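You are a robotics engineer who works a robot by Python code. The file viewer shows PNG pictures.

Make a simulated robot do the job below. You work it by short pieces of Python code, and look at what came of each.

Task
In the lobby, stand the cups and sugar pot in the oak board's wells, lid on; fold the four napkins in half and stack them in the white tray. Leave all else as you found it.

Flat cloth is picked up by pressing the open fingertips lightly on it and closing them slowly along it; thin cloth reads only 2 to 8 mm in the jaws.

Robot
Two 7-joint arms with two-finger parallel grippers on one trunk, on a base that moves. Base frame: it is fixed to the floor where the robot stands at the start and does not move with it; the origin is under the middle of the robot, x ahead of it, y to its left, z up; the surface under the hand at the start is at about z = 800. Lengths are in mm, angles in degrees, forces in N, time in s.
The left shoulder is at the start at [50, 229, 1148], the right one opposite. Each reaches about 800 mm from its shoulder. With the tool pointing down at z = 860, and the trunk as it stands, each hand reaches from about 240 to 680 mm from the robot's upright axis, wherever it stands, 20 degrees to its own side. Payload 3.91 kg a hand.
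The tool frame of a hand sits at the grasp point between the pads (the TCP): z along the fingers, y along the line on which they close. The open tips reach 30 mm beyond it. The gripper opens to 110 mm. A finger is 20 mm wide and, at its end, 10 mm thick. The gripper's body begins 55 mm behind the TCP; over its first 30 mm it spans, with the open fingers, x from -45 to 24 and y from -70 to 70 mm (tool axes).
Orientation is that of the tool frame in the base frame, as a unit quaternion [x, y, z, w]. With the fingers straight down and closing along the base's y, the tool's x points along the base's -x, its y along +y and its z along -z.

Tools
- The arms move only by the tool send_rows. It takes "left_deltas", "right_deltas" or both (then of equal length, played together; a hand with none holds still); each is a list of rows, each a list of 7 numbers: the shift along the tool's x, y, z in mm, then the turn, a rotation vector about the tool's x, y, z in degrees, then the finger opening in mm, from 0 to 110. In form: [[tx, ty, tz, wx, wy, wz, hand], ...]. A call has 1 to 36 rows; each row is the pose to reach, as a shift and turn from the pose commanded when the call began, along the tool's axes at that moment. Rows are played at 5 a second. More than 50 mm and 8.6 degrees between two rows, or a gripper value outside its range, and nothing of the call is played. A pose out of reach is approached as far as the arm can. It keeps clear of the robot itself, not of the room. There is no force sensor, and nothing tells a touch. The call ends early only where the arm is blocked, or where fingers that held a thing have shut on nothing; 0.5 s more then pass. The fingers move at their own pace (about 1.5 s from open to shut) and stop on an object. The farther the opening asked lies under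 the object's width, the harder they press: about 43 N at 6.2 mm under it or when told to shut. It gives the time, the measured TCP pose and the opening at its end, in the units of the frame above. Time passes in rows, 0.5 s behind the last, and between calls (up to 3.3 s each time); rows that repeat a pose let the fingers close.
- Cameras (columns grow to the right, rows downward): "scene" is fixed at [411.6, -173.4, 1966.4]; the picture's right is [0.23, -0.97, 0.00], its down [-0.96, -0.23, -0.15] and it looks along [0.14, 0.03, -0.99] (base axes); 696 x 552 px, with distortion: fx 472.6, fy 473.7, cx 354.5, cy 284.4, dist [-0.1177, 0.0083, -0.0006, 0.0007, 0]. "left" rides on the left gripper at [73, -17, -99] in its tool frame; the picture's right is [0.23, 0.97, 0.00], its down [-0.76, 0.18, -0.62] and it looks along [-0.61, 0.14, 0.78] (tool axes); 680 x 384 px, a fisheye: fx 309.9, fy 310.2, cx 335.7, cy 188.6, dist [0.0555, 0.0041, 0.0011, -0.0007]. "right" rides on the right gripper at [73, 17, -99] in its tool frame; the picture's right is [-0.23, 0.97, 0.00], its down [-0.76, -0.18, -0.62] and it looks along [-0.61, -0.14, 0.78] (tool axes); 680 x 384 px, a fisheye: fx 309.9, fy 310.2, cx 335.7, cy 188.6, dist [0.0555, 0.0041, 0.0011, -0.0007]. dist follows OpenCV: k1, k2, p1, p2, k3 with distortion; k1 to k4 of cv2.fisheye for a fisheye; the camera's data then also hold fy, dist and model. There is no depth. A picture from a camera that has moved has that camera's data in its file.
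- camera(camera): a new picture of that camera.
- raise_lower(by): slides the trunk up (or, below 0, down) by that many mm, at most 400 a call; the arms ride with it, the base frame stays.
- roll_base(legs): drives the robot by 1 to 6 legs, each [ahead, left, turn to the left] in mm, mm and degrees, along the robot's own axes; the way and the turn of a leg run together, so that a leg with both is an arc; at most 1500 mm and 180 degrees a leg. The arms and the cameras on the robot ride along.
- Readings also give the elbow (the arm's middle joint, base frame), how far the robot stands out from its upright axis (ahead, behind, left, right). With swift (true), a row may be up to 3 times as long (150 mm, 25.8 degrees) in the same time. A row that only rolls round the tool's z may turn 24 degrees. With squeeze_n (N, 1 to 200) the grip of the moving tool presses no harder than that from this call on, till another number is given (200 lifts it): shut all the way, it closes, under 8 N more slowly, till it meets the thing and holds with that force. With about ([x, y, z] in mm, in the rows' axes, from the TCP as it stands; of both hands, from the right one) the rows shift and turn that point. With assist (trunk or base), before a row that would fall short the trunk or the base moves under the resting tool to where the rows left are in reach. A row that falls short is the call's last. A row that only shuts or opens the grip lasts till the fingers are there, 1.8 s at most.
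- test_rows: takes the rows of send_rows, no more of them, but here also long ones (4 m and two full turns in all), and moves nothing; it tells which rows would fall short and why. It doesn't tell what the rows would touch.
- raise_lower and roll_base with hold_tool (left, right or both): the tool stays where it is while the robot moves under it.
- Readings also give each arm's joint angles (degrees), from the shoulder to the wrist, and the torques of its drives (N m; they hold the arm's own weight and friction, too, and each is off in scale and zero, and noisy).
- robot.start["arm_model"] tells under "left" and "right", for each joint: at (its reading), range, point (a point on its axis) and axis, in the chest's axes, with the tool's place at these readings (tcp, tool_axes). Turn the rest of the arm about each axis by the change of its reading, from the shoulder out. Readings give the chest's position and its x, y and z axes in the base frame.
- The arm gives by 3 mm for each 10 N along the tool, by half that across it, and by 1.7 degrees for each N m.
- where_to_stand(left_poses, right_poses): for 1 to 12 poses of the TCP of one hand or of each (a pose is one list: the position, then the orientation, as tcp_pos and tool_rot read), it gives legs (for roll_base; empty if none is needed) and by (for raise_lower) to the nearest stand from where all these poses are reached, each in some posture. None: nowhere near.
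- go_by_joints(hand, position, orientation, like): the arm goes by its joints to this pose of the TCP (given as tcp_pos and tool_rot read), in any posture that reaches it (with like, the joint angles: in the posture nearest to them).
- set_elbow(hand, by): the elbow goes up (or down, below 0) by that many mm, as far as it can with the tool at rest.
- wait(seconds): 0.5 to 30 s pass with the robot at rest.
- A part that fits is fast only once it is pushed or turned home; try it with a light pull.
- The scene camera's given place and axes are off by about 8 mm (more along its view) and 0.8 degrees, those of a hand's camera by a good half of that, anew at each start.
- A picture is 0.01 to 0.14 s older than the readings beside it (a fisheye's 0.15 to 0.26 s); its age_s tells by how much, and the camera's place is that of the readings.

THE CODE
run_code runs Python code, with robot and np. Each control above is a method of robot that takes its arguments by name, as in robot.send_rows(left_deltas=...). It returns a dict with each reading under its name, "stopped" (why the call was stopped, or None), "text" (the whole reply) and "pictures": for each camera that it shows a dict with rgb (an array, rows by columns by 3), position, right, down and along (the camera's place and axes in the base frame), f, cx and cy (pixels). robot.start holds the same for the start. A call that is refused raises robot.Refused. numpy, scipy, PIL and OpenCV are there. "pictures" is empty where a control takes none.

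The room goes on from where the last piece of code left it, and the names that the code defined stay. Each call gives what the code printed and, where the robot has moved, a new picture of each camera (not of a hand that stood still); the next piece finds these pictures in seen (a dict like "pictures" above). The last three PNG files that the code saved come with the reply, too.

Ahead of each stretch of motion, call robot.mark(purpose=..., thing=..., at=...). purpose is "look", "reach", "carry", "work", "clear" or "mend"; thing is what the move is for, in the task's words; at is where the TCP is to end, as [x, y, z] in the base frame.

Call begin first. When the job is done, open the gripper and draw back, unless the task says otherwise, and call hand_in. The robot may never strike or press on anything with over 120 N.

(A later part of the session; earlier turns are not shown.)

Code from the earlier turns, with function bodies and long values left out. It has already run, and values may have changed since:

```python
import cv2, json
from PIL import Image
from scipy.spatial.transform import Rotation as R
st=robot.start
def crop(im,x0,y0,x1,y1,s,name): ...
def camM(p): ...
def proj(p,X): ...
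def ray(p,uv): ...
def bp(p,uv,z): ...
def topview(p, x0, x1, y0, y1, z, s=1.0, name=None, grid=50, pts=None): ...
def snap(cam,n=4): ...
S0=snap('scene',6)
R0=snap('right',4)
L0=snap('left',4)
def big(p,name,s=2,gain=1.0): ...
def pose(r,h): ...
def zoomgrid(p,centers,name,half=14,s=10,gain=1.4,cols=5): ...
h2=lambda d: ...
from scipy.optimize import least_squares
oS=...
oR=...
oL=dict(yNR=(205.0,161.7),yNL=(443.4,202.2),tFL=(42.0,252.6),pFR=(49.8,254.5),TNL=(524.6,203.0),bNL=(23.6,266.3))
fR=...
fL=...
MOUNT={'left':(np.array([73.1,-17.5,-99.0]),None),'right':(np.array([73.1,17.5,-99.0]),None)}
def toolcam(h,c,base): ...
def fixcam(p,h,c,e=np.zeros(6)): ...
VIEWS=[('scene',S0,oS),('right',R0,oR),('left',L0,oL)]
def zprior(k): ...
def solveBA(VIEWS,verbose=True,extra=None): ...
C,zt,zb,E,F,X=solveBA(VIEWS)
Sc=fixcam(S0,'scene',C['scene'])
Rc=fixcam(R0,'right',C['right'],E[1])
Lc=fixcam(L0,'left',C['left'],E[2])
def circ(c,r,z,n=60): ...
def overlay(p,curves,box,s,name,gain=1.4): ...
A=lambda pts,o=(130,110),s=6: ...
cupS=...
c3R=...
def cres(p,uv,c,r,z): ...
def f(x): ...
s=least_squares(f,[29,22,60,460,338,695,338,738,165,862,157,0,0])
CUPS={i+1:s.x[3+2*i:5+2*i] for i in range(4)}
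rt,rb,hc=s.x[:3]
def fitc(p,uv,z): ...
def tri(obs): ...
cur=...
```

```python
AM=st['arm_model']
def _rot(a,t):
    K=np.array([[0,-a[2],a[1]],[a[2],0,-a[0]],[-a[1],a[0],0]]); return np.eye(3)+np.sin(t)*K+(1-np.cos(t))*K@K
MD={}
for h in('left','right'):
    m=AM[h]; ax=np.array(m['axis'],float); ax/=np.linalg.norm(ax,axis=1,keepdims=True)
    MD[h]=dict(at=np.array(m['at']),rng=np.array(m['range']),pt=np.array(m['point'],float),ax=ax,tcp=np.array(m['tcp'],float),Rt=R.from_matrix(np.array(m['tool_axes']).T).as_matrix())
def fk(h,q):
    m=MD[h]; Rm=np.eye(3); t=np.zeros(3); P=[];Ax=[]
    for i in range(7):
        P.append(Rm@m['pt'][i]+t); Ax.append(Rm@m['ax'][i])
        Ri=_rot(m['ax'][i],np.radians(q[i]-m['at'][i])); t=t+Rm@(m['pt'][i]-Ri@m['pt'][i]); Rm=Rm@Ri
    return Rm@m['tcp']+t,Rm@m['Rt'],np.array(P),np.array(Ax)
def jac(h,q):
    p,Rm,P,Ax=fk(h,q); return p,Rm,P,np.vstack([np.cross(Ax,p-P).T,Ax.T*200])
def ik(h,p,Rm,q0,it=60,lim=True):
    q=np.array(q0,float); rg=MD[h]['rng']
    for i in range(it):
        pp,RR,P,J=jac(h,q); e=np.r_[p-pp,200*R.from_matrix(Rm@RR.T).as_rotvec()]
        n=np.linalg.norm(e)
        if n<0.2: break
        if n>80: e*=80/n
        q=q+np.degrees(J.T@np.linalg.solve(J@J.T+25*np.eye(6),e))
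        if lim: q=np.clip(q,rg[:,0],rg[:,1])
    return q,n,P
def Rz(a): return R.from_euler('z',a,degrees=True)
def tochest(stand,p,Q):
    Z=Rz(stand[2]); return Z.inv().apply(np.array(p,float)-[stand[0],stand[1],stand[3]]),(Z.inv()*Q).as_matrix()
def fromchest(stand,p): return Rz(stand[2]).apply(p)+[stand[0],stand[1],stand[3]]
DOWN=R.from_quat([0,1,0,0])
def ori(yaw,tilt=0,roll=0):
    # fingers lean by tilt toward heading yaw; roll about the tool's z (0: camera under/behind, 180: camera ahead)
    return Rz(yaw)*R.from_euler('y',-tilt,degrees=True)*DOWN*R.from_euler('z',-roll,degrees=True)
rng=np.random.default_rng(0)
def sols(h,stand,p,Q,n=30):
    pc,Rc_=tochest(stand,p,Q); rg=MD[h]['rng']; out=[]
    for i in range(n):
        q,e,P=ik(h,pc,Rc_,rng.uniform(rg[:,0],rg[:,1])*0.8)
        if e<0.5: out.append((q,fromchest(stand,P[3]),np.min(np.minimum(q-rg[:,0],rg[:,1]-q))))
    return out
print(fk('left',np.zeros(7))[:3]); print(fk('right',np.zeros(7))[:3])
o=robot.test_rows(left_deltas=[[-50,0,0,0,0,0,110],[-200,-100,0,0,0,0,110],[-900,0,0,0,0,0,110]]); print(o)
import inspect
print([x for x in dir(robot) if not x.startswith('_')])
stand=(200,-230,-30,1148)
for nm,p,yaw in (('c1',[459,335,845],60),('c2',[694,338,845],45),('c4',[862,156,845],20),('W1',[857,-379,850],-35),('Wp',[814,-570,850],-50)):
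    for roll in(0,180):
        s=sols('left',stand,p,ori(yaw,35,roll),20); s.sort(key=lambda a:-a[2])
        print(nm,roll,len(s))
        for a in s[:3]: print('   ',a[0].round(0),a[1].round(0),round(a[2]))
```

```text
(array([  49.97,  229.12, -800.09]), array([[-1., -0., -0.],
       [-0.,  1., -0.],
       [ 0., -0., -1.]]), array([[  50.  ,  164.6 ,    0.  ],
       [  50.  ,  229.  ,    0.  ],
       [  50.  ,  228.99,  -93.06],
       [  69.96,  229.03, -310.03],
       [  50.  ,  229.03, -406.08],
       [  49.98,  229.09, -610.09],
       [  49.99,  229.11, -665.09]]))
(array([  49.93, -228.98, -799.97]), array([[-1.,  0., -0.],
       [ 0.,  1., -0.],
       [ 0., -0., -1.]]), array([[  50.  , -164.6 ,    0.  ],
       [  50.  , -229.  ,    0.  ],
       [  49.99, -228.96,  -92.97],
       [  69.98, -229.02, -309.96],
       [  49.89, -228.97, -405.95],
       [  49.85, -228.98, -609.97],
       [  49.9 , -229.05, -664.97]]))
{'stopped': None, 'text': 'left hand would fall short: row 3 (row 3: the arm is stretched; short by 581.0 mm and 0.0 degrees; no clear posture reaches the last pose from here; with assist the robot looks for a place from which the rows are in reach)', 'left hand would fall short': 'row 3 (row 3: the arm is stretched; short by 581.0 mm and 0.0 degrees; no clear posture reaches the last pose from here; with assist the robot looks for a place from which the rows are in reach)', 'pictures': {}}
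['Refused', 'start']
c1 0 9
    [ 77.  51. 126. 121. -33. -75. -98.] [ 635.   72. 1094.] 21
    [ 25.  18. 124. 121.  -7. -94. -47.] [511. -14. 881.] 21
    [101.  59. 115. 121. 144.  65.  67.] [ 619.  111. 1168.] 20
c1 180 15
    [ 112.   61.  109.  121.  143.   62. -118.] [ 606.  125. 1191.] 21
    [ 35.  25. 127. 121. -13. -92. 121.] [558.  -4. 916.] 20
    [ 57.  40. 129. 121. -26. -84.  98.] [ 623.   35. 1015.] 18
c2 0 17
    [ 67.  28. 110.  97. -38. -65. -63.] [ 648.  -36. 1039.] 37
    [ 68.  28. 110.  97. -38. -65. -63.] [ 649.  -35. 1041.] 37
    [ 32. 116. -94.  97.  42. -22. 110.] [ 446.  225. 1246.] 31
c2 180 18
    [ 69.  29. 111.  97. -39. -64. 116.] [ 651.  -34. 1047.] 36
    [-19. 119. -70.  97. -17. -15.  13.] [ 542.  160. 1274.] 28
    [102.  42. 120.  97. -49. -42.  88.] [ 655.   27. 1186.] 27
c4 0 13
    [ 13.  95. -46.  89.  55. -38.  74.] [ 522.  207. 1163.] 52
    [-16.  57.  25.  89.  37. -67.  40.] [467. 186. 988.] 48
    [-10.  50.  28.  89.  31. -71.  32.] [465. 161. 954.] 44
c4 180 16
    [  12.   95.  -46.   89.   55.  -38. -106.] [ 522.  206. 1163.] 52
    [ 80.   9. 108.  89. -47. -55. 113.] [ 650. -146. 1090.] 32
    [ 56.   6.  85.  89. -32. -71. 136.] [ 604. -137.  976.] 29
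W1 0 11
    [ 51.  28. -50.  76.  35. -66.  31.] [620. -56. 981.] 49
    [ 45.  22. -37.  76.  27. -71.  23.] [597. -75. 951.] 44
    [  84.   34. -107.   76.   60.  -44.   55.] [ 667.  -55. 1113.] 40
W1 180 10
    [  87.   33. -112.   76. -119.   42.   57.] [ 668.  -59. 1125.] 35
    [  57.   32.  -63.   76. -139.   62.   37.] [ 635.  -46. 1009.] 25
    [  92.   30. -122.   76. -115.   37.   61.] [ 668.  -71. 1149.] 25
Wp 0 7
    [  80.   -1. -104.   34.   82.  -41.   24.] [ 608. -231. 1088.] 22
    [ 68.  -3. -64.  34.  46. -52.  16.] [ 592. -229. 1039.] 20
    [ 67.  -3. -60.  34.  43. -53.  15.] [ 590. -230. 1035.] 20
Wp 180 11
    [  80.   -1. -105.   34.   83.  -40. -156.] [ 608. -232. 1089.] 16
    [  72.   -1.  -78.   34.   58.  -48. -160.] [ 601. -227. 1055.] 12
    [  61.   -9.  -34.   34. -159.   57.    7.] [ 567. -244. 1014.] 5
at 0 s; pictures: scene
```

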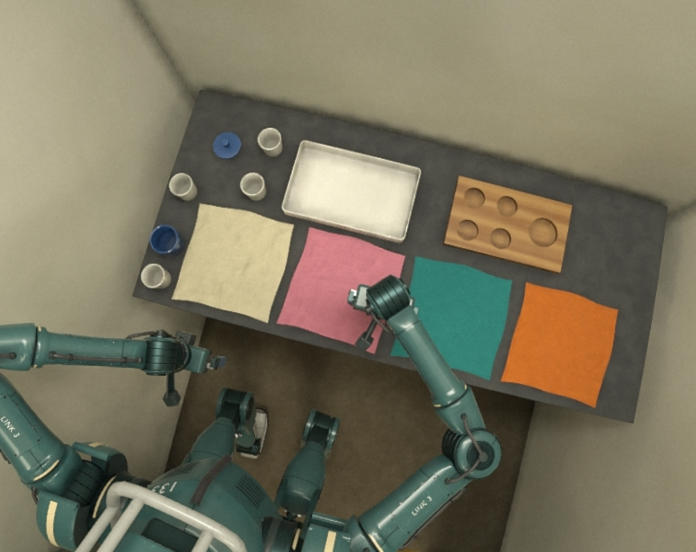

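```python
def PL(p,Q): return [float(v) for v in p]+[float(v) for v in Q.as_quat()]
for x in (850,880,910,940,980,1050):
    print(x,robot.where_to_stand(left_poses=[PL([x,0,860],DOWN)],right_poses=[PL([x,-440,860],DOWN)])['text'].replace('\n',' '))
for tilt in (20,25,30,35,40):
    ps=[PL([459,335,852],ori(45,tilt)),PL([694,338,852],ori(45,tilt)),PL([839,276,845],ori(35,tilt)),PL([857,-465,856],ori(-35,tilt)),PL([814,-570,856],ori(-42,tilt))]
    print(tilt,robot.where_to_stand(left_poses=ps)['text'].replace('\n',' '))
overlay(Sc,[],(100,370,420,552),4,'a.png',gain=1.8);
```

```text
850 legs: [[225.0, -225.0, 0.0]] by: -100.0
880 legs: None by: None
910 legs: None by: None
940 legs: None by: None
980 legs: None by: None
1050 legs: None by: None
20 legs: [[225.0, -75.0, 0.0], [0.0, 0.0, -90.0]] by: -300.0
25 legs: [[225.0, -75.0, 0.0], [0.0, 0.0, -90.0]] by: -300.0
30 legs: [[150.0, -225.0, 0.0], [0.0, 0.0, -60.0]] by: -100.0
35 legs: [[150.0, -225.0, 0.0], [0.0, 0.0, -60.0]] by: -100.0
40 legs: [[150.0, -225.0, 0.0], [0.0, 0.0, -60.0]] by: -100.0
at 0 s; pictures: scene, a.png
```

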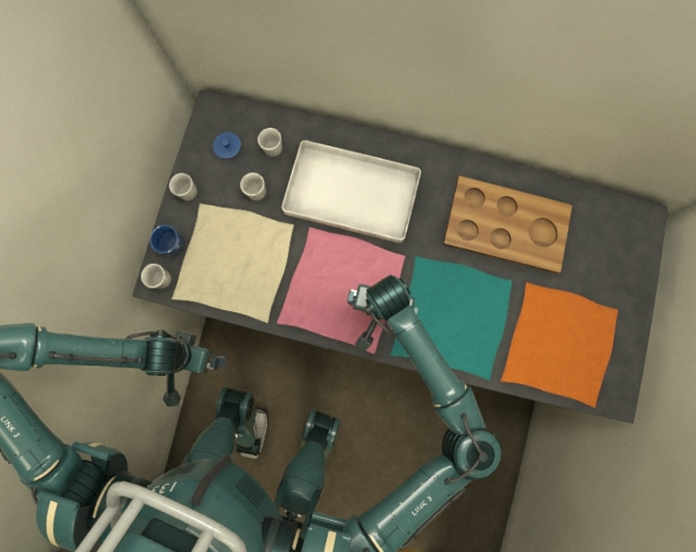

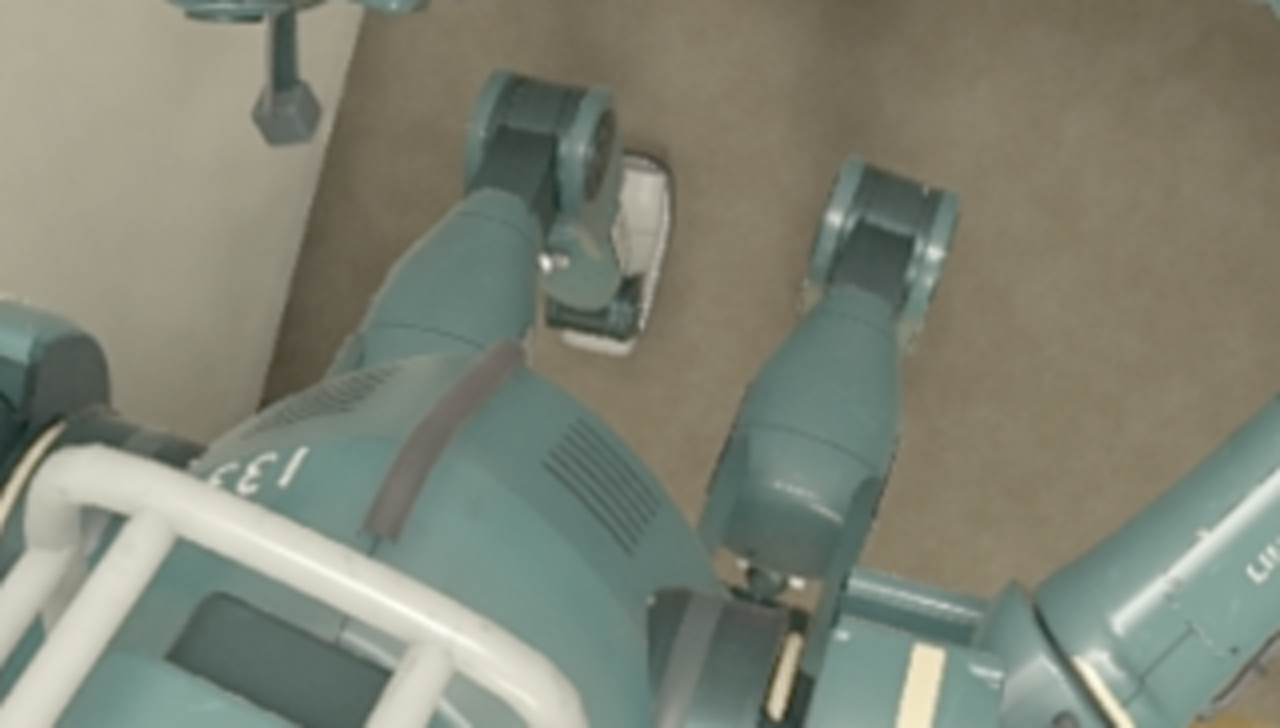

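```python
overlay(Sc,[],(340,490,520,552),7,'a.png',gain=1.5)
for z in (0,400,800,1100): print(z,bp(Sc,(412,550),z))
def smooth_path(wps,step=45,astep=8.0):
    pass
def simpath(h,stand,q0,poses,null=0.0,show=5):
    q=np.array(q0,float); rg=MD[h]['rng']; out=[]
    for i,(p,Q) in enumerate(poses):
        pc,Rc_=tochest(stand,p,Q)
        if null:
            J=jac(h,q)[3]; n=np.linalg.svd(J)[2][-1]; g=-(q-rg.mean(1))/((rg[:,1]-rg[:,0])/2)**2*100*100
            q=q+n*np.clip(null*(n@g),-5,5)
        q,e,P=ik(h,pc,Rc_,q); el=fromchest(stand,P[3]); out.append((q.copy(),el,e))
        if show and (i%show==0 or i==len(poses)-1): print(i,np.round(p),q.round(0),el.round(0),round(e,1))
    return out
from scipy.spatial.transform import Slerp
def lin(p0,Q0,p1,Q1,n):
    s=Slerp([0,1],R.concatenate([Q0,Q1])); return [(np.array(p0)+(np.array(p1)-np.array(p0))*t,s(t)) for t in np.linspace(0,1,n+1)[1:]]
stand=(215,-325,-18,1148)
p0=fromchest(stand,np.array(st['left_tcp_pos'])-[0,0,1148]); Q0=Rz(stand[2])*DOWN
T=30
K=[(p0,Q0),([737,163,900],ori(35,T)),([857,-465,900],ori(-33,T)),([862,156,900],ori(28,T)),([857,-379,900],ori(-27,T)),([694,338,900],ori(48,T)),([770,-466,900],ori(-36,T)),([459,335,900],ori(45,T)),([814,-570,900],ori(-42,T)),([839,276,850],ori(36,T))]
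ps=[]
for a,b in zip(K[:-1],K[1:]): ps+=lin(*a,*b,15)
for null in (0,0.1):
    print('null',null); o=simpath('left',stand,st['left_joint angles'],[K[0]]+ps,null,15); print('min elbow z',min(a[1][2] for a in o),'max y',max(a[1][1] for a in o))
for p,Q in K[1:]:
    p=np.array(p,float); p[2]=850
    pc,Rc_=tochest(stand,p,Q); print(p,robot.where_to_stand(left_poses=[PL(pc+[0,0,1148],R.from_matrix(Rc_))])['text'].replace('\n',' '))
```

```text
0 [-312.36 -609.96    0.  ]
400 [-165.02 -520.95  400.  ]
800 [ -17.69 -431.95  800.  ]
1100 [  92.82 -365.2  1100.  ]
null 0
0 [ 561. -275.  934.] [ 134.   28. -144.  134.  104.  -45.   81.] [ 576.  -57. 1331.] 0.0
15 [737. 163. 900.] [ 139.  113. -138.  104.   49.  -74.   54.] [ 365.  172. 1056.] 0.0
30 [ 857. -465.  900.] [  98.   12. -123.   65.   90.  -42.   44.] [ 638. -173. 1181.] 0.0
45 [862. 156. 900.] [ 122.   77. -147.   75.   79.  -45.   52.] [ 500.  138. 1177.] 0.0
60 [ 857. -379.  900.] [ 104.   23. -129.   79.   83.  -39.   55.] [ 638. -107. 1206.] 0.0
75 [694. 338. 900.] [ 134.  116. -124.   79.   54.  -68.   36.] [ 345.  174. 1056.] 0.1
90 [ 770. -466.  900.] [ 105.   14. -127.   88.   76.  -42.   67.] [ 635. -156. 1214.] 0.0
105 [459. 335. 900.] [  74.  146. -108.  105.   80.  -33.   30.] [ 166.  132. 1210.] 0.0
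120 [ 814. -570.  900.] [  85.   -0. -100.   51.   76.  -54.   34.] [ 621. -237. 1118.] 0.0
135 [839. 276. 850.] [  84.   79. -115.   52.   91.  -39.   35.] [ 497.  141. 1132.] 0.0
min elbow z 1046.4851294016644 max y 188.0086252969934
null 0.1
0 [ 561. -275.  934.] [ 132.   31. -142.  134.  103.  -48.   82.] [ 581.  -48. 1320.] 0.0
15 [737. 163. 900.] [ 104.  104. -116.  104.   57.  -63.   63.] [ 375.  184. 1126.] 0.0
30 [ 857. -465.  900.] [ 74.  16. -77.  65.  56. -65.  35.] [ 632. -150. 1068.] 0.0
45 [862. 156. 900.] [ 42.  79. -48.  75.  63. -60.  45.] [ 482.  146. 1104.] 0.0
60 [ 857. -379.  900.] [ 59.  25. -56.  79.  42. -77.  33.] [ 610.  -88. 1011.] 0.0
75 [694. 338. 900.] [ 25. 109. -69.  79.  93. -31.  50.] [ 398.  170. 1228.] 0.1
90 [ 770. -466.  900.] [ 58.  17. -61.  88.  39. -82.  39.] [ 605. -131.  997.] 0.0
105 [459. 335. 900.] [  34.  135. -109.  105.   25.    2.  110.] [ 291.  136. 1315.] 0.0
120 [ 814. -570.  900.] [ 69.  -3. -63.  51.  44. -69.  24.] [ 600. -243. 1043.] 0.0
135 [839. 276. 850.] [ 29.  76. -37.  52.  69. -51.  32.] [ 479.  143. 1081.] 0.0
min elbow z 985.1232885540438 max y 184.43019027116867
[737. 163. 850.] legs: [] by: 0.0
[ 857. -465.  850.] legs: [[75.0, 0.0, 0.0]] by: 0.0
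[862. 156. 850.] legs: [[75.0, 0.0, 0.0]] by: 0.0
[ 857. -379.  850.] legs: [] by: -100.0
[694. 338. 850.] legs: [] by: -100.0
[ 770. -466.  850.] legs: [] by: 0.0
[459. 335. 850.] legs: [] by: 0.0
[ 814. -570.  850.] legs: [[75.0, -75.0, 0.0]] by: 0.0
[839. 276. 850.] legs: [[75.0, 75.0, 0.0]] by: 0.0
at 0 s; pictures: scene, a.png
```

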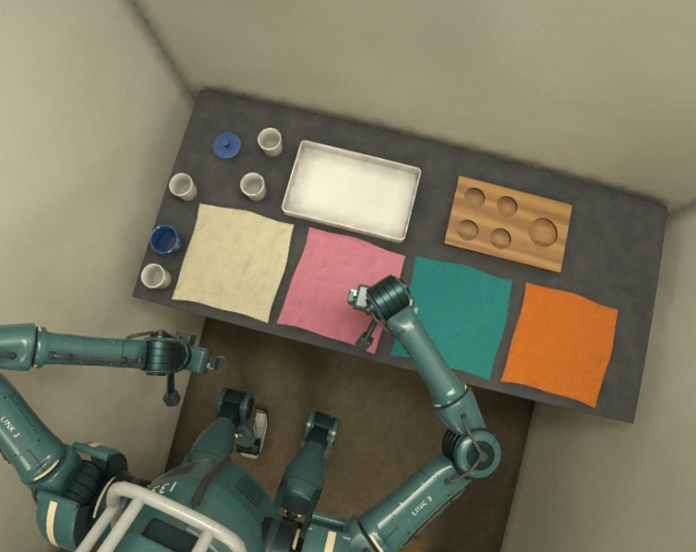

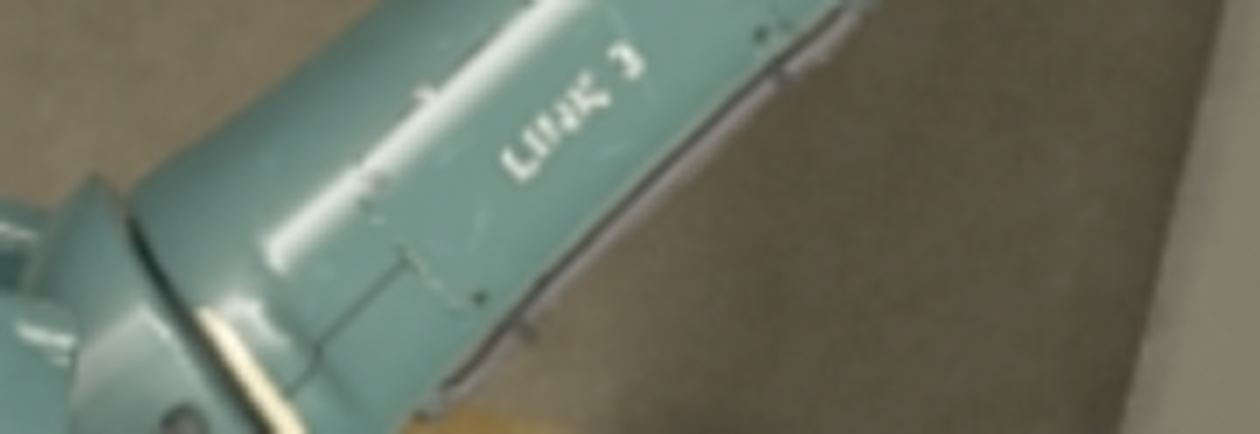

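```python
cur={h:pose(st,h) for h in('left','right')}
def rows_from(p0,Q0,poses,op):
    out=[]
    for i,(p,Q) in enumerate(poses):
        g=op[i] if np.ndim(op) else op
        out.append([*map(float,Q0.inv().apply(np.array(p,float)-p0)),*map(float,np.degrees((Q0.inv()*Q).as_rotvec())),float(g)])
    return out
def virt(stand,p,Q):
    pc,Rc_=tochest(stand,p,Q); return pc+[0,0,1148],R.from_matrix(Rc_)
def vtest(stand,ps,h='left'):
    return robot.test_rows(**{h+'_deltas':rows_from(*cur[h],[virt(stand,*a) for a in ps],80)})['text']
for stand in ((215,-325,-18,1148),(195,-300,-30,1148)):
  print(stand)
  for T in (20,25,30):
    print(T,vtest(stand,[([737,163,900],ori(35,T)),([737,163,850],ori(35,T)),([857,-465,920],ori(-33,T)),([857,-465,850],ori(-33,T)),([862,156,920],ori(28,T)),([862,156,850],ori(28,T)),([857,-379,850],ori(-27,T))]))
    print(T,vtest(stand,[([694,338,850],ori(48,T)),([770,-466,900],ori(-36,T)),([459,335,850],ori(45,T)),([814,-570,850],ori(-42,T))]))
    print(T,vtest(stand,[([814,-570,850],ori(-42,T)),([839,276,840],ori(36,T))]))
```

```text
(215, -325, -18, 1148)
20 every row is in reach
20 every row is in reach
20 every row is in reach
25 every row is in reach
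25 every row is in reach
25 every row is in reach
30 every row is in reach
30 left hand would fall short: row 3 (row 3: joint 4 at its end (1 is at the shoulder); short by 451.0 mm and 43.0 degrees; another posture of the arm reaches the last pose; with assist the robot looks for a place from which the rows are in reach)
30 every row is in reach
(195, -300, -30, 1148)
20 every row is in reach
20 left hand would fall short: row 1 (row 1: joint 3, 4 at its end (1 is at the shoulder); short by 549.0 mm and 65.0 degrees; another posture of the arm reaches the last pose; with assist the robot looks for a place from which the rows are in reach)
20 every row is in reach
25 every row is in reach
25 left hand would fall short: row 1, 3 (row 1: joint 3, 4 at its end (1 is at the shoulder); short by 569.0 mm and 68.0 degrees; another posture of the arm reaches the last pose; with assist the robot looks for a place from which the rows are in reach)
25 every row is in reach
30 every row is in reach
30 left hand would fall short: row 1, 3, 4 (row 1: joint 3, 4 at its end (1 is at the shoulder); short by 573.0 mm and 70.0 degrees; another posture of the arm reaches the last pose; with assist the robot looks for a place from which the rows are in reach)
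30 every row is in reach
at 0 s; pictures: scene
```

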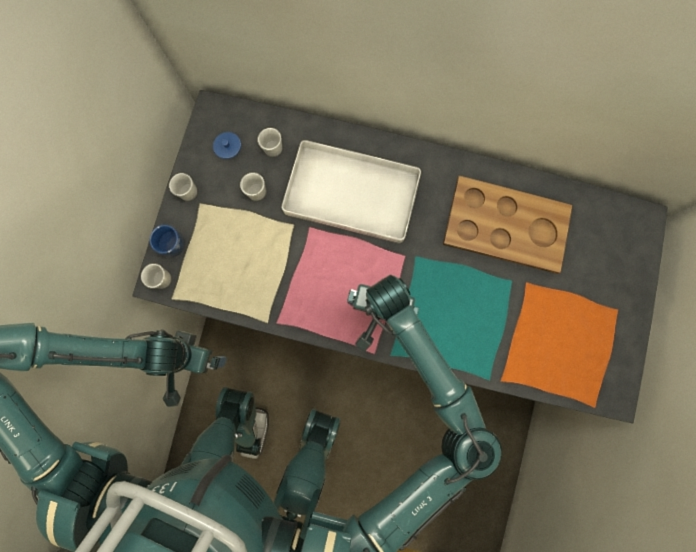

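```python
last=st
def upd(r):
    global last
    last=r
    return r
def brief(r,hs=('left','right')):
    print('t',r['time_s'],'stopped',r['stopped'],'base',r.get('robot x, y, heading'),'chest',r.get('chest position'),'out',r.get('stands out'))
    for h in hs:
        if h+'_tcp_pos' in r: print(h,r[h+'_tcp_pos'],r[h+'_tool_rot'],'open',r[h+'_opening'],'\n  q',r[h+'_joint angles'],'elbow',r[h+'_elbow'],'\n  tau',r[h+'_joint torques'])
def leg_to(x,y,hd):
    bx,by,bh=last['robot x, y, heading']; dt=hd-bh
    d=Rz(-bh-dt/2).apply([x-bx,y-by,0])/np.sinc(dt/360)
    return [float(d[0]),float(d[1]),float(dt)]
lg=leg_to(212,-325,-18); print(lg)
robot.mark(purpose='reach',thing='cups',at=[558,-275,933])
r=upd(robot.roll_base(legs=[lg])); print(r['text'])
```

```text
[262.24408507851945, -289.1778495784495, -18.0]
time_s: 2.9
left_tcp_pos: [565.6, -262.3, 933.7]
left_tool_rot: [0.15, 0.989, 0.001, -0.005]
left_opening: 110.1
left_joint angles: [134.0, 28.6, -143.7, 133.6, 105.2, -45.8, 80.1]
left_joint torques: [9.61, -0.64, 3.27, -1.27, 0.07, -0.12, 0.05]
left_elbow: [577.9, -43.1, 1329.0]
right_tcp_pos: [648.1, -669.6, 966.6]
right_tool_rot: [0.149, 0.989, 0.003, 0.001]
right_opening: 110.1
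right_joint angles: [82.7, 40.6, -77.7, 88.7, -95.7, 97.0, -133.0]
right_joint torques: [13.8, -0.42, 6.54, 0.3, 0.14, -0.04, 0.05]
right_elbow: [379.1, -801.1, 1121.0]
trunk travel left (down, up): [-368.0, 135.0]
robot x, y, heading: [221.4, -314.3, -17.2]
stands out: [560.0, 300.0, 440.0, 490.0]
chest position: [219.8, -316.5, 1147.9]
chest axes: [[0.9545, -0.2982, -0.0007], [0.2982, 0.9545, 0.0009], [0.0004, -0.001, 1.0]]
at 3 s; pictures: scene, right, left
```

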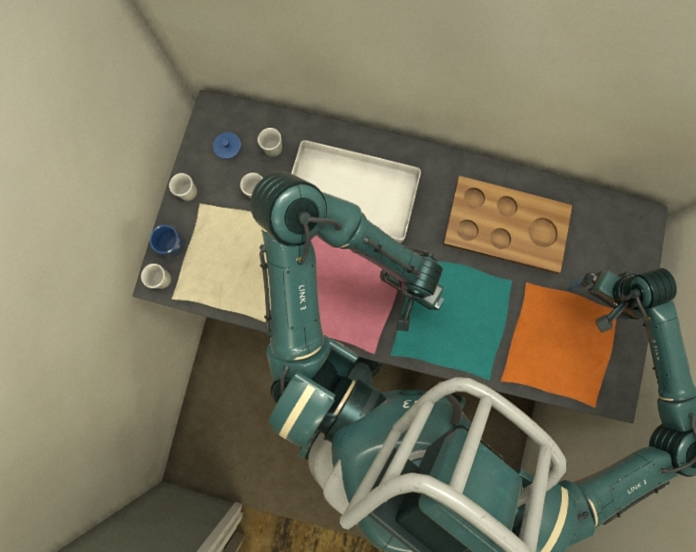

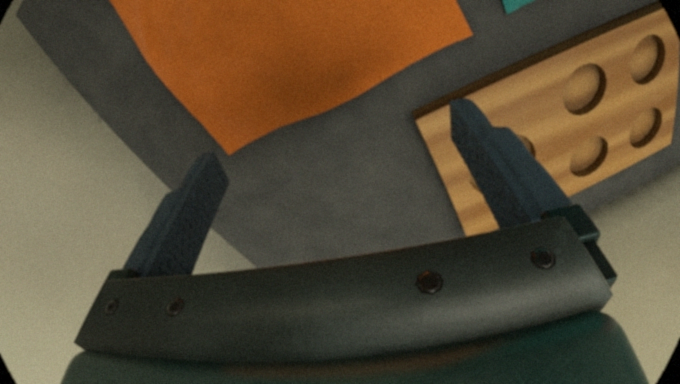

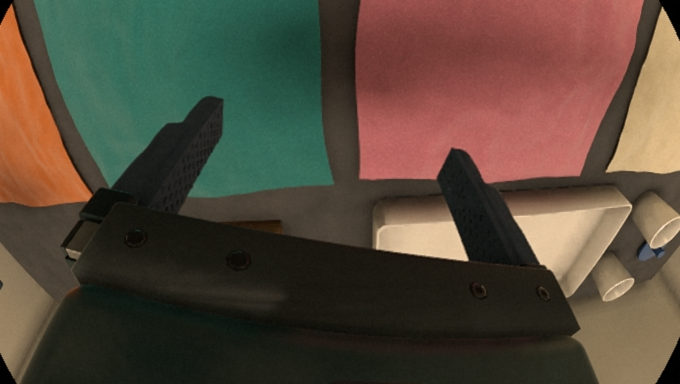

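```python
R1=snap('right',4); L1=snap('left',4); S1=snap('scene',3)
Rc1=fixcam(R1,'right',C['right'],E[1]); Lc1=fixcam(L1,'left',C['left'],E[2])
W={1:np.array([856.5,-379]),2:np.array([857,-465.5]),3:np.array([769.5,-380]),4:np.array([770,-466]),5:np.array([814,-570])}
X['bNR']=np.array([723,-633,zb]); X['bFR']=np.array([906,-633,zb])
kR=['oFR','oFL','tFR','bNR','bNL','bFL']; kL=['tFL','pFR','pFL','yFR','oFL','bNL']
pr=proj(Rc1,np.array([X[k] for k in kR])); pl=proj(Lc1,np.array([X[k] for k in kL]))
print(pr,pl)
zoomgrid(R1,np.clip(pr,0,[679,383]),'a.png',cols=3,gain=1.7); zoomgrid(L1,pl,'b.png',cols=3,gain=1.7)
overlay(Rc1,[circ(W[i],27.2 if i<5 else 38.2,zb) for i in W],(400,0,680,250),5,'c.png');
```

```text
[[230.73 158.43]
 [474.28  38.17]
 [507.59  17.47]
 [415.26 121.77]
 [677.09   3.22]
 [669.61 144.62]] [[335.23 185.43]
 [359.12 179.88]
 [578.8  176.41]
 [603.26 172.86]
 [ 98.2  203.61]
 [279.47 232.63]]
at 3 s; pictures: a.png, b.png, c.png
```

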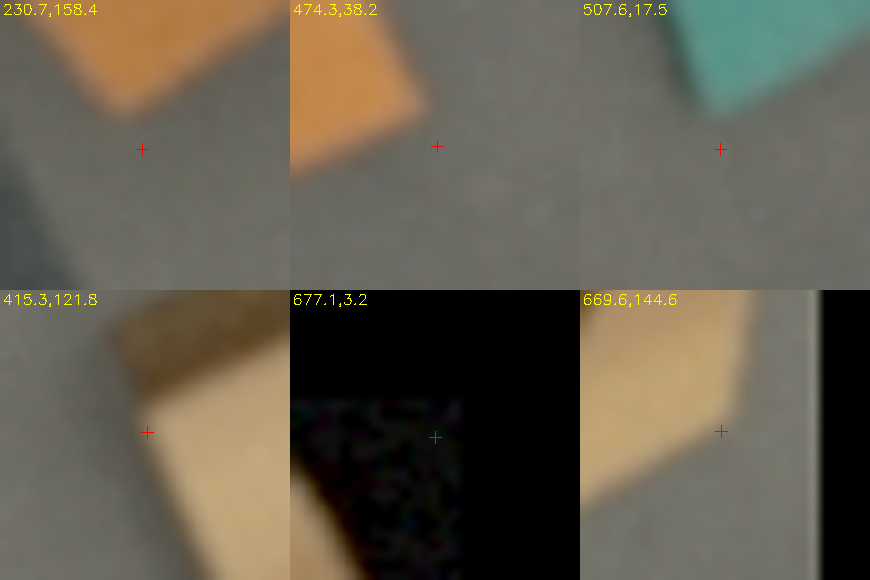

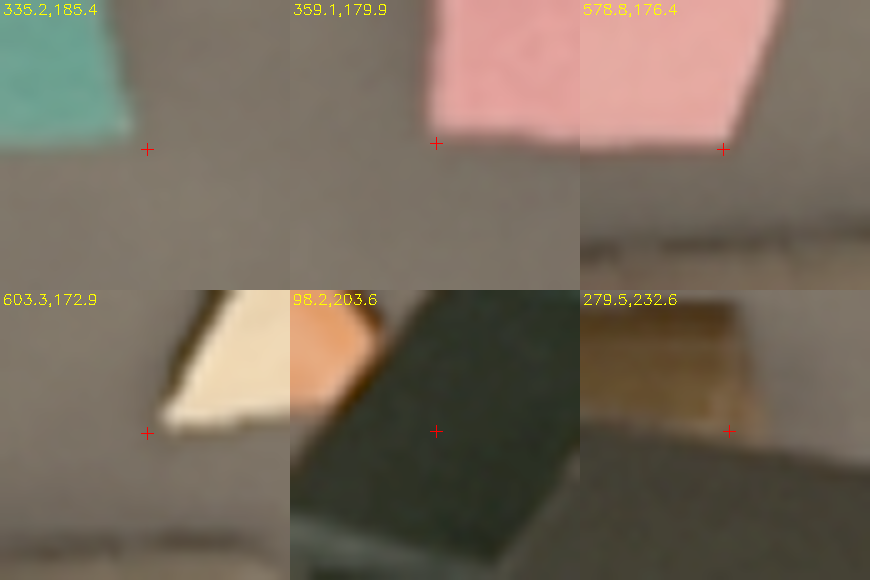

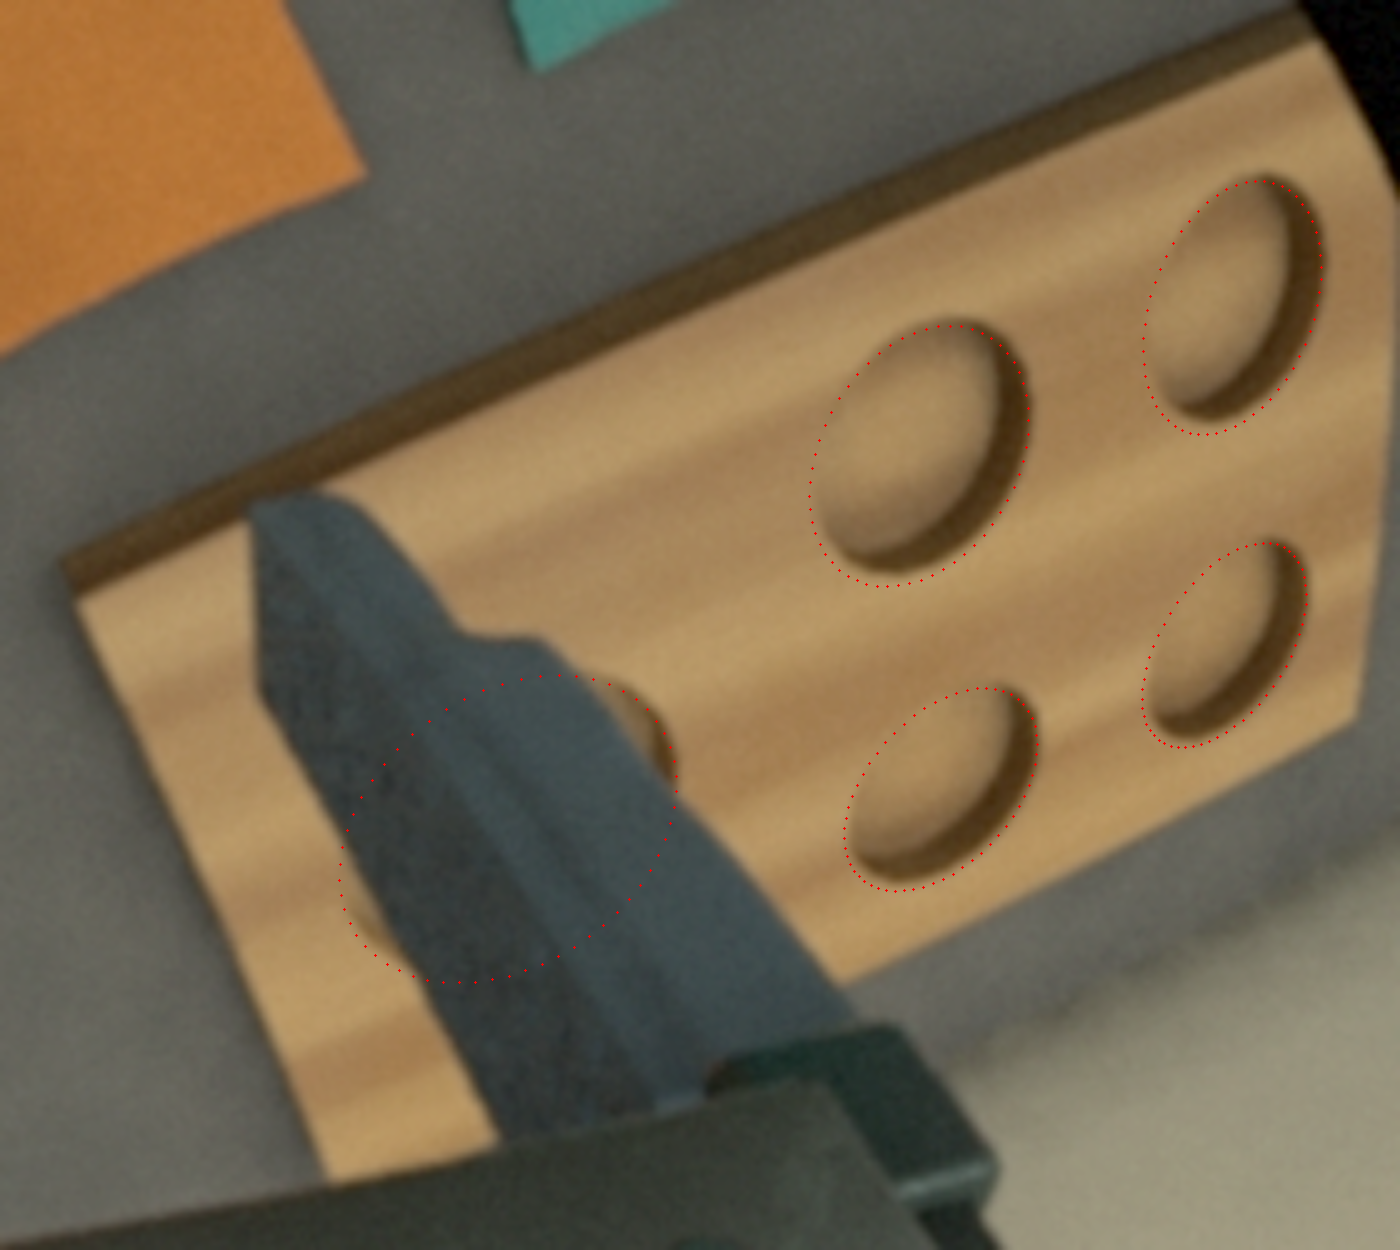

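```python
oR1=dict(oFR=(229.2,155.8),oFL=(473.8,34.8),tFR=(507.3,14.7),bNR=(414.6,119.4),TbNR=(411.0,111.5),bFL=(670.9,143.2))
oL1=dict(tFL=(334.0,184.2),pFR=(358.3,179.0),pFL=(579.6,176.2),yFR=(604.2,172.3))
zoomgrid(S0,[proj(Sc,X['bNR']),proj(Sc,X['bFR'])],'a.png',cols=2)
oS['bNR']=tuple(proj(Sc,np.array([723,-633.3,zb])))
VIEWS=[('scene',S0,oS),('right',R0,oR),('left',L0,oL),('right',R1,oR1),('left',L1,oL1)]
def extra(C,zt,zb,E,F,X): return list((X['TbNR'][:2]-X['bNR'][:2])/0.2)+list((E[1]-E[3])/[1.5,1.5,.7,.1,.1,.2])+list((E[2]-E[4])/[1.5,1.5,.7,.1,.1,.2])
Sold=Sc; zbo=zb; zto=zt
C,zt,zb,E,F,X=solveBA(VIEWS,extra=extra)
Sc=fixcam(S0,'scene',C['scene']); Rc1=fixcam(R1,'right',C['right'],E[3]); Lc1=fixcam(L1,'left',C['left'],E[4])
for i in W: W[i]=bp(Sc,proj(Sold,np.r_[W[i],zbo]),zb)[:2]
for i in CUPS: CUPS[i]=bp(Sc,proj(Sold,np.r_[CUPS[i],zto+hc]),zt+hc)[:2]
print(W,CUPS); print({k:X[k] for k in X if k[0] in 'bT'})
cu=[]
for c in CUPS.values(): cu+=[circ(c,rt,zt+hc),circ(c,rb,zt)]
overlay(Lc1,cu,(560,160,680,320),7,'b.png')
from scipy.interpolate import PchipInterpolator, CubicSpline
from scipy.ndimage import gaussian_filter1d
def flow(wps,v=42,w=7.5,rnd=25,ease=(3,3),n=None):
    """wps: list of (p,Q[,opening]); polyline with rounded corners, eased speed; returns poses, openings"""
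    P=np.array([a[0] for a in wps],float); Qs=R.concatenate([a[1] for a in wps]); G=np.array([a[2] for a in wps],float)
    d=np.array([max(np.linalg.norm(P[i+1]-P[i]),np.degrees((Qs[i].inv()*Qs[i+1]).magnitude())*v/w,1e-3) for i in range(len(P)-1)])
    s=np.r_[0,np.cumsum(d)]; L=s[-1]; N=max(int(L),20); u=np.linspace(0,L,N)
    q=Slerp(s,Qs)(u).as_quat()
    for i in range(1,N):
        if q[i]@q[i-1]<0: q[i]*=-1
    Y=np.c_[np.stack([np.interp(u,s,P[:,k]) for k in range(3)],1),q]
    if rnd and len(P)>2:
        Z=np.vstack([2*Y[0]-Y[:0:-1],Y,2*Y[-1]-Y[-2::-1]]); Y=gaussian_filter1d(Z,rnd*N/L,axis=0,mode='nearest')[N-1:2*N-1]
    def prof(m): return np.array([min(1,(i+1)/(ease[0]+1),(m-i)/(ease[1]+1)) for i in range(m)])
    m=n or 1
    while not n and prof(m).sum()*v<L: m+=1
    t=np.cumsum(prof(m)); t=t/t[-1]*L
    y=np.stack([np.interp(t,u,Y[:,k]) for k in range(7)],1); y[-1]=np.r_[P[-1],q[-1]]
    return [(a[:3],R.from_quat(a[3:])) for a in y],np.interp(t,s,G)
CMD={h:pose(last,h) for h in('left','right')}; GR={'left':110,'right':110}
def here(h): return (*CMD[h],GR[h])
def play(paths,test=False,**kw):
    n=max(len(p[0]) for p in paths.values()); args={}
    for h,(ps,g) in paths.items():
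        ps=list(ps)+[ps[-1]]*(n-len(ps)); g=list(g)+[g[-1]]*(n-len(g))
        args[h+'_deltas']=rows_from(*CMD[h],ps,g)
    t=robot.test_rows(**args)['text']
    if test or 'every row is in reach' not in t: print(n,'rows:',t)
    if test: return
    if 'fall short' in t: raise RuntimeError(t)
    r=upd(robot.send_rows(**args,**kw))
    for h,(ps,g) in paths.items():
        GR[h]=g[-1]; m=pose(r,h)
        CMD[h]=ps[-1] if r['stopped'] is None else m
        print(h,'err',(m[0]-ps[-1][0]).round(1),np.degrees((m[1]*ps[-1][1].inv()).as_rotvec()).round(2))
    brief(r,list(paths)); return r
def standnow(): 
    c=last['chest position']; return (c[0],c[1],last['robot x, y, heading'][2],c[2])
def zax(Q): return Q.apply([0,0,1])
T=22; Qg=ori(35,T); rim=np.r_[CUPS[3],zt+hc]; pg=rim+8*zax(Qg); pre=pg-65*zax(Qg)
pa=flow([here('left'),([680,-40,950],ori(12,14),95),(pre+[-12,-22,22],ori(33,T),86),(pre,Qg,84)])
play({'left':pa},test=True); simpath('left',standnow(),last['left_joint angles'],pa[0],0,3);
```

```text
cost 21.34679463711137
{'scene': array([ -3.  ,  -1.24, -10.26,  -0.4 ,   0.37,   0.71]), 'left': array([-2.52, -0.64, -0.31, -0.09, -0.12, -0.19]), 'right': array([-4.42,  2.79,  5.22,  0.51,  0.05,  0.27])}
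sd [5.36 4.32 3.19 0.2  0.27 0.12 1.16 0.47 2.01 0.11 0.22 0.13 1.13 0.51 1.94 0.12 0.21 0.14 2.66 2.77]
zt,zb 799.8247332803782 816.9109403531622
[[-0.    0.    0.    0.    0.   -0.  ]
 [-1.85 -2.25 -2.6  -0.2   0.26 -0.13]
 [ 1.45  1.92  3.05 -0.07 -0.2  -0.01]
 [-0.75 -1.87 -2.52 -0.21  0.23 -0.08]
 [ 1.56  2.44  2.81 -0.06 -0.18  0.04]]
{'tipA': array([ 9.6 , 56.06, 29.65]), 'tipB': array([-9.55, 56.06, 29.62]), 's1': array([ 23.24,  46.16, -64.65]), 's2': array([ 23.23,  25.36, -64.67])}
{'yNL': [0.1, -0.2], 'yNR': [-0.0, -0.0], 'yFR': [-0.3, 0.1], 'yFL': [0.0, -0.0], 'pNL': [0.0, 0.0], 'pNR': [0.0, -0.0], 'pFR': [0.2, -0.2], 'pFL': [0.0, -0.1], 'tFL': [0.2, 0.2], 'tFR': [0.0, -0.1], 'tNR': [-0.1, -0.1], 'tNL': [0.0, 0.0], 'oFL': [-0.1, 0.1], 'oFR': [-0.0, 0.2], 'oNL': [0.0, -0.0], 'oNR': [-0.0, 0.0], 'TNL': [0.1, 0.4], 'TNR': [0.0, 0.0], 'bNL': [-0.0, 0.0], 'bFL': [-0.1, -0.1], 'bNR': [0.0, -0.1]}
{'tNR': [-0.3, -0.0], 'tFL': [0.2, -0.0], 'pFR': [-0.1, -0.4], 'yFR': [-0.4, 0.1], 'oNL': [-0.0, -0.1], 'oFL': [-0.1, -0.0], 'oFR': [0.3, -0.0], 'bNL': [-0.1, -0.1]}
{'yNL': [0.1, -0.4], 'tFL': [-0.5, 0.1], 'pFR': [0.2, -0.1], 'TNL': [0.1, 0.7], 'bNL': [-0.1, 0.4]}
{'oFR': [0.1, 0.2], 'oFL': [0.1, 0.1], 'tFR': [-0.0, -0.1], 'bNR': [0.1, 0.1], 'TbNR': [-0.2, -0.2], 'bFL': [-0.3, -0.1]}
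{'tFL': [0.3, 0.2], 'pFR': [0.1, 0.0], 'pFL': [-0.0, -0.2], 'yFR': [-0.1, 0.0]}
[[0.8, 0.2], [-0.6, -0.8], [0.3, -0.2], [0.3, 0.0], [-0.0, 0.1], [-0.1, 0.2], [-0.2, -0.1], [-0.2, -0.1]]
[[0.1, -0.1], [1.0, 0.2], [0.3, 0.2], [-0.1, 0.3], [-0.2, 0.1], [-0.2, 0.1], [-0.1, -0.1], [-0.0, -0.1]]
{1: array([ 853.59, -379.48]), 2: array([ 853.91, -465.68]), 3: array([ 766.9 , -380.31]), 4: array([ 767.22, -466.02]), 5: array([ 810.85, -569.74])} {1: array([458.68, 333.16]), 2: array([692.99, 335.81]), 3: array([735.92, 161.36]), 4: array([860.15, 153.93])}
{'TNL': array([397.96, 395.87, 799.76]), 'TNR': array([ 399.03, -904.79,  799.82]), 'TbNR': array([ 720.26, -632.68,  799.84]), 'bFL': array([ 902.03, -327.97,  816.95]), 'bNL': array([ 719.08, -329.44,  816.89]), 'bNR': array([ 720.24, -632.69,  816.9 ])}
14 rows: every row is in reach
0 [ 570. -253.  934.] [ 135.   30. -145.  134.  104.  -46.   80.] [ 574.  -35. 1330.] 0.0
3 [ 613. -171.  940.] [ 136.   57. -147.  136.   90.  -63.   80.] [ 539.   91. 1264.] 0.2
6 [669. -61. 948.] [ 143.   88. -147.  130.   77.  -81.   69.] [ 453.  175. 1156.] 0.2
9 [696.  58. 940.] [ 145.  109. -139.  120.   62.  -92.   57.] [ 386.  183. 1066.] 0.1
12 [715. 142. 917.] [ 144.  114. -137.  108.   56.  -86.   52.] [ 370.  180. 1049.] 0.0
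13 [718. 149. 911.] [ 144.  113. -138.  106.   55.  -85.   52.] [ 371.  180. 1049.] 0.0
at 3 s; pictures: scene, a.png, b.png
```

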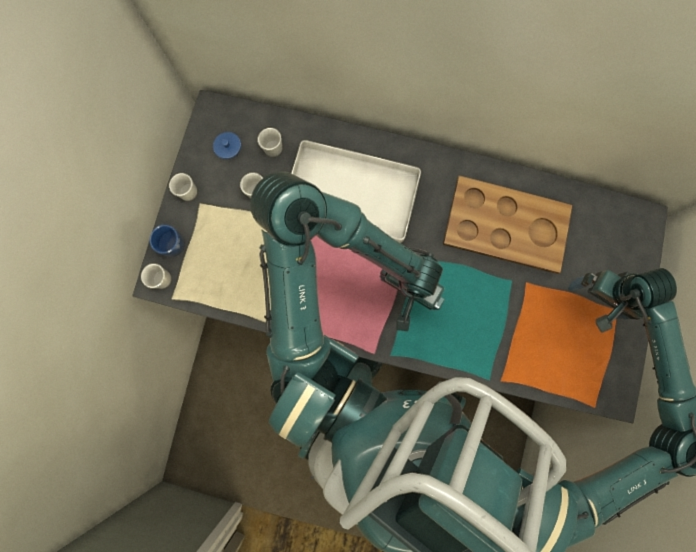

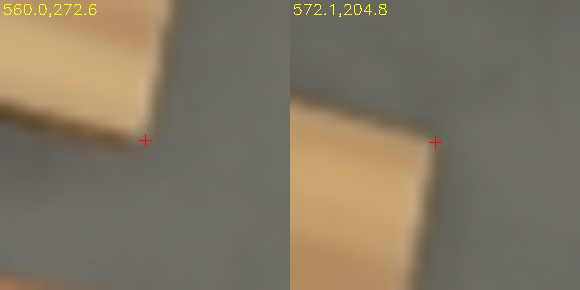

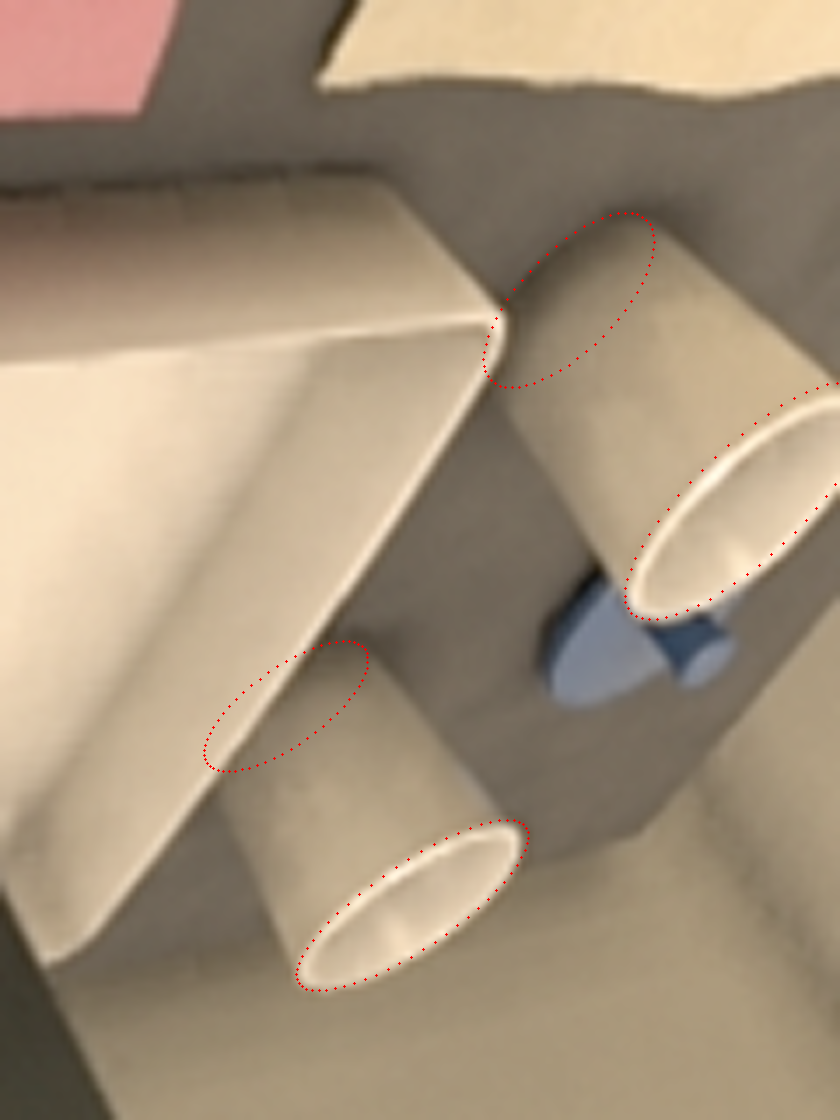

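```python
robot.mark(purpose='reach',thing='first cup',at=[float(v) for v in pg])
r=play({'left':pa})
L2=snap('left',3); Lc2=fixcam(L2,'left',C['left'],E[4])
overlay(Lc2,cu,(0,0,680,384),2,'a.png');
```

```text
left err [-0.7  0.6 -0.8] [ 0.19 -0.06  0.12]
t 6.9 stopped None base [219.4, -315.4, -17.2] chest [219.3, -314.9, 1147.7] out [560.0, 300.0, 640.0, 480.0]
left [717.7, 149.7, 910.7] [-0.296, 0.936, 0.059, 0.183] open 83.4 
  q [117.2, 105.9, -122.0, 106.7, 62.6, -74.6, 58.7] elbow [371.9, 195.0, 1107.1] 
  tau [3.51, -5.48, 6.34, 0.98, -0.31, 0.09, 0.05]
at 7 s; pictures: scene, left, a.png
```

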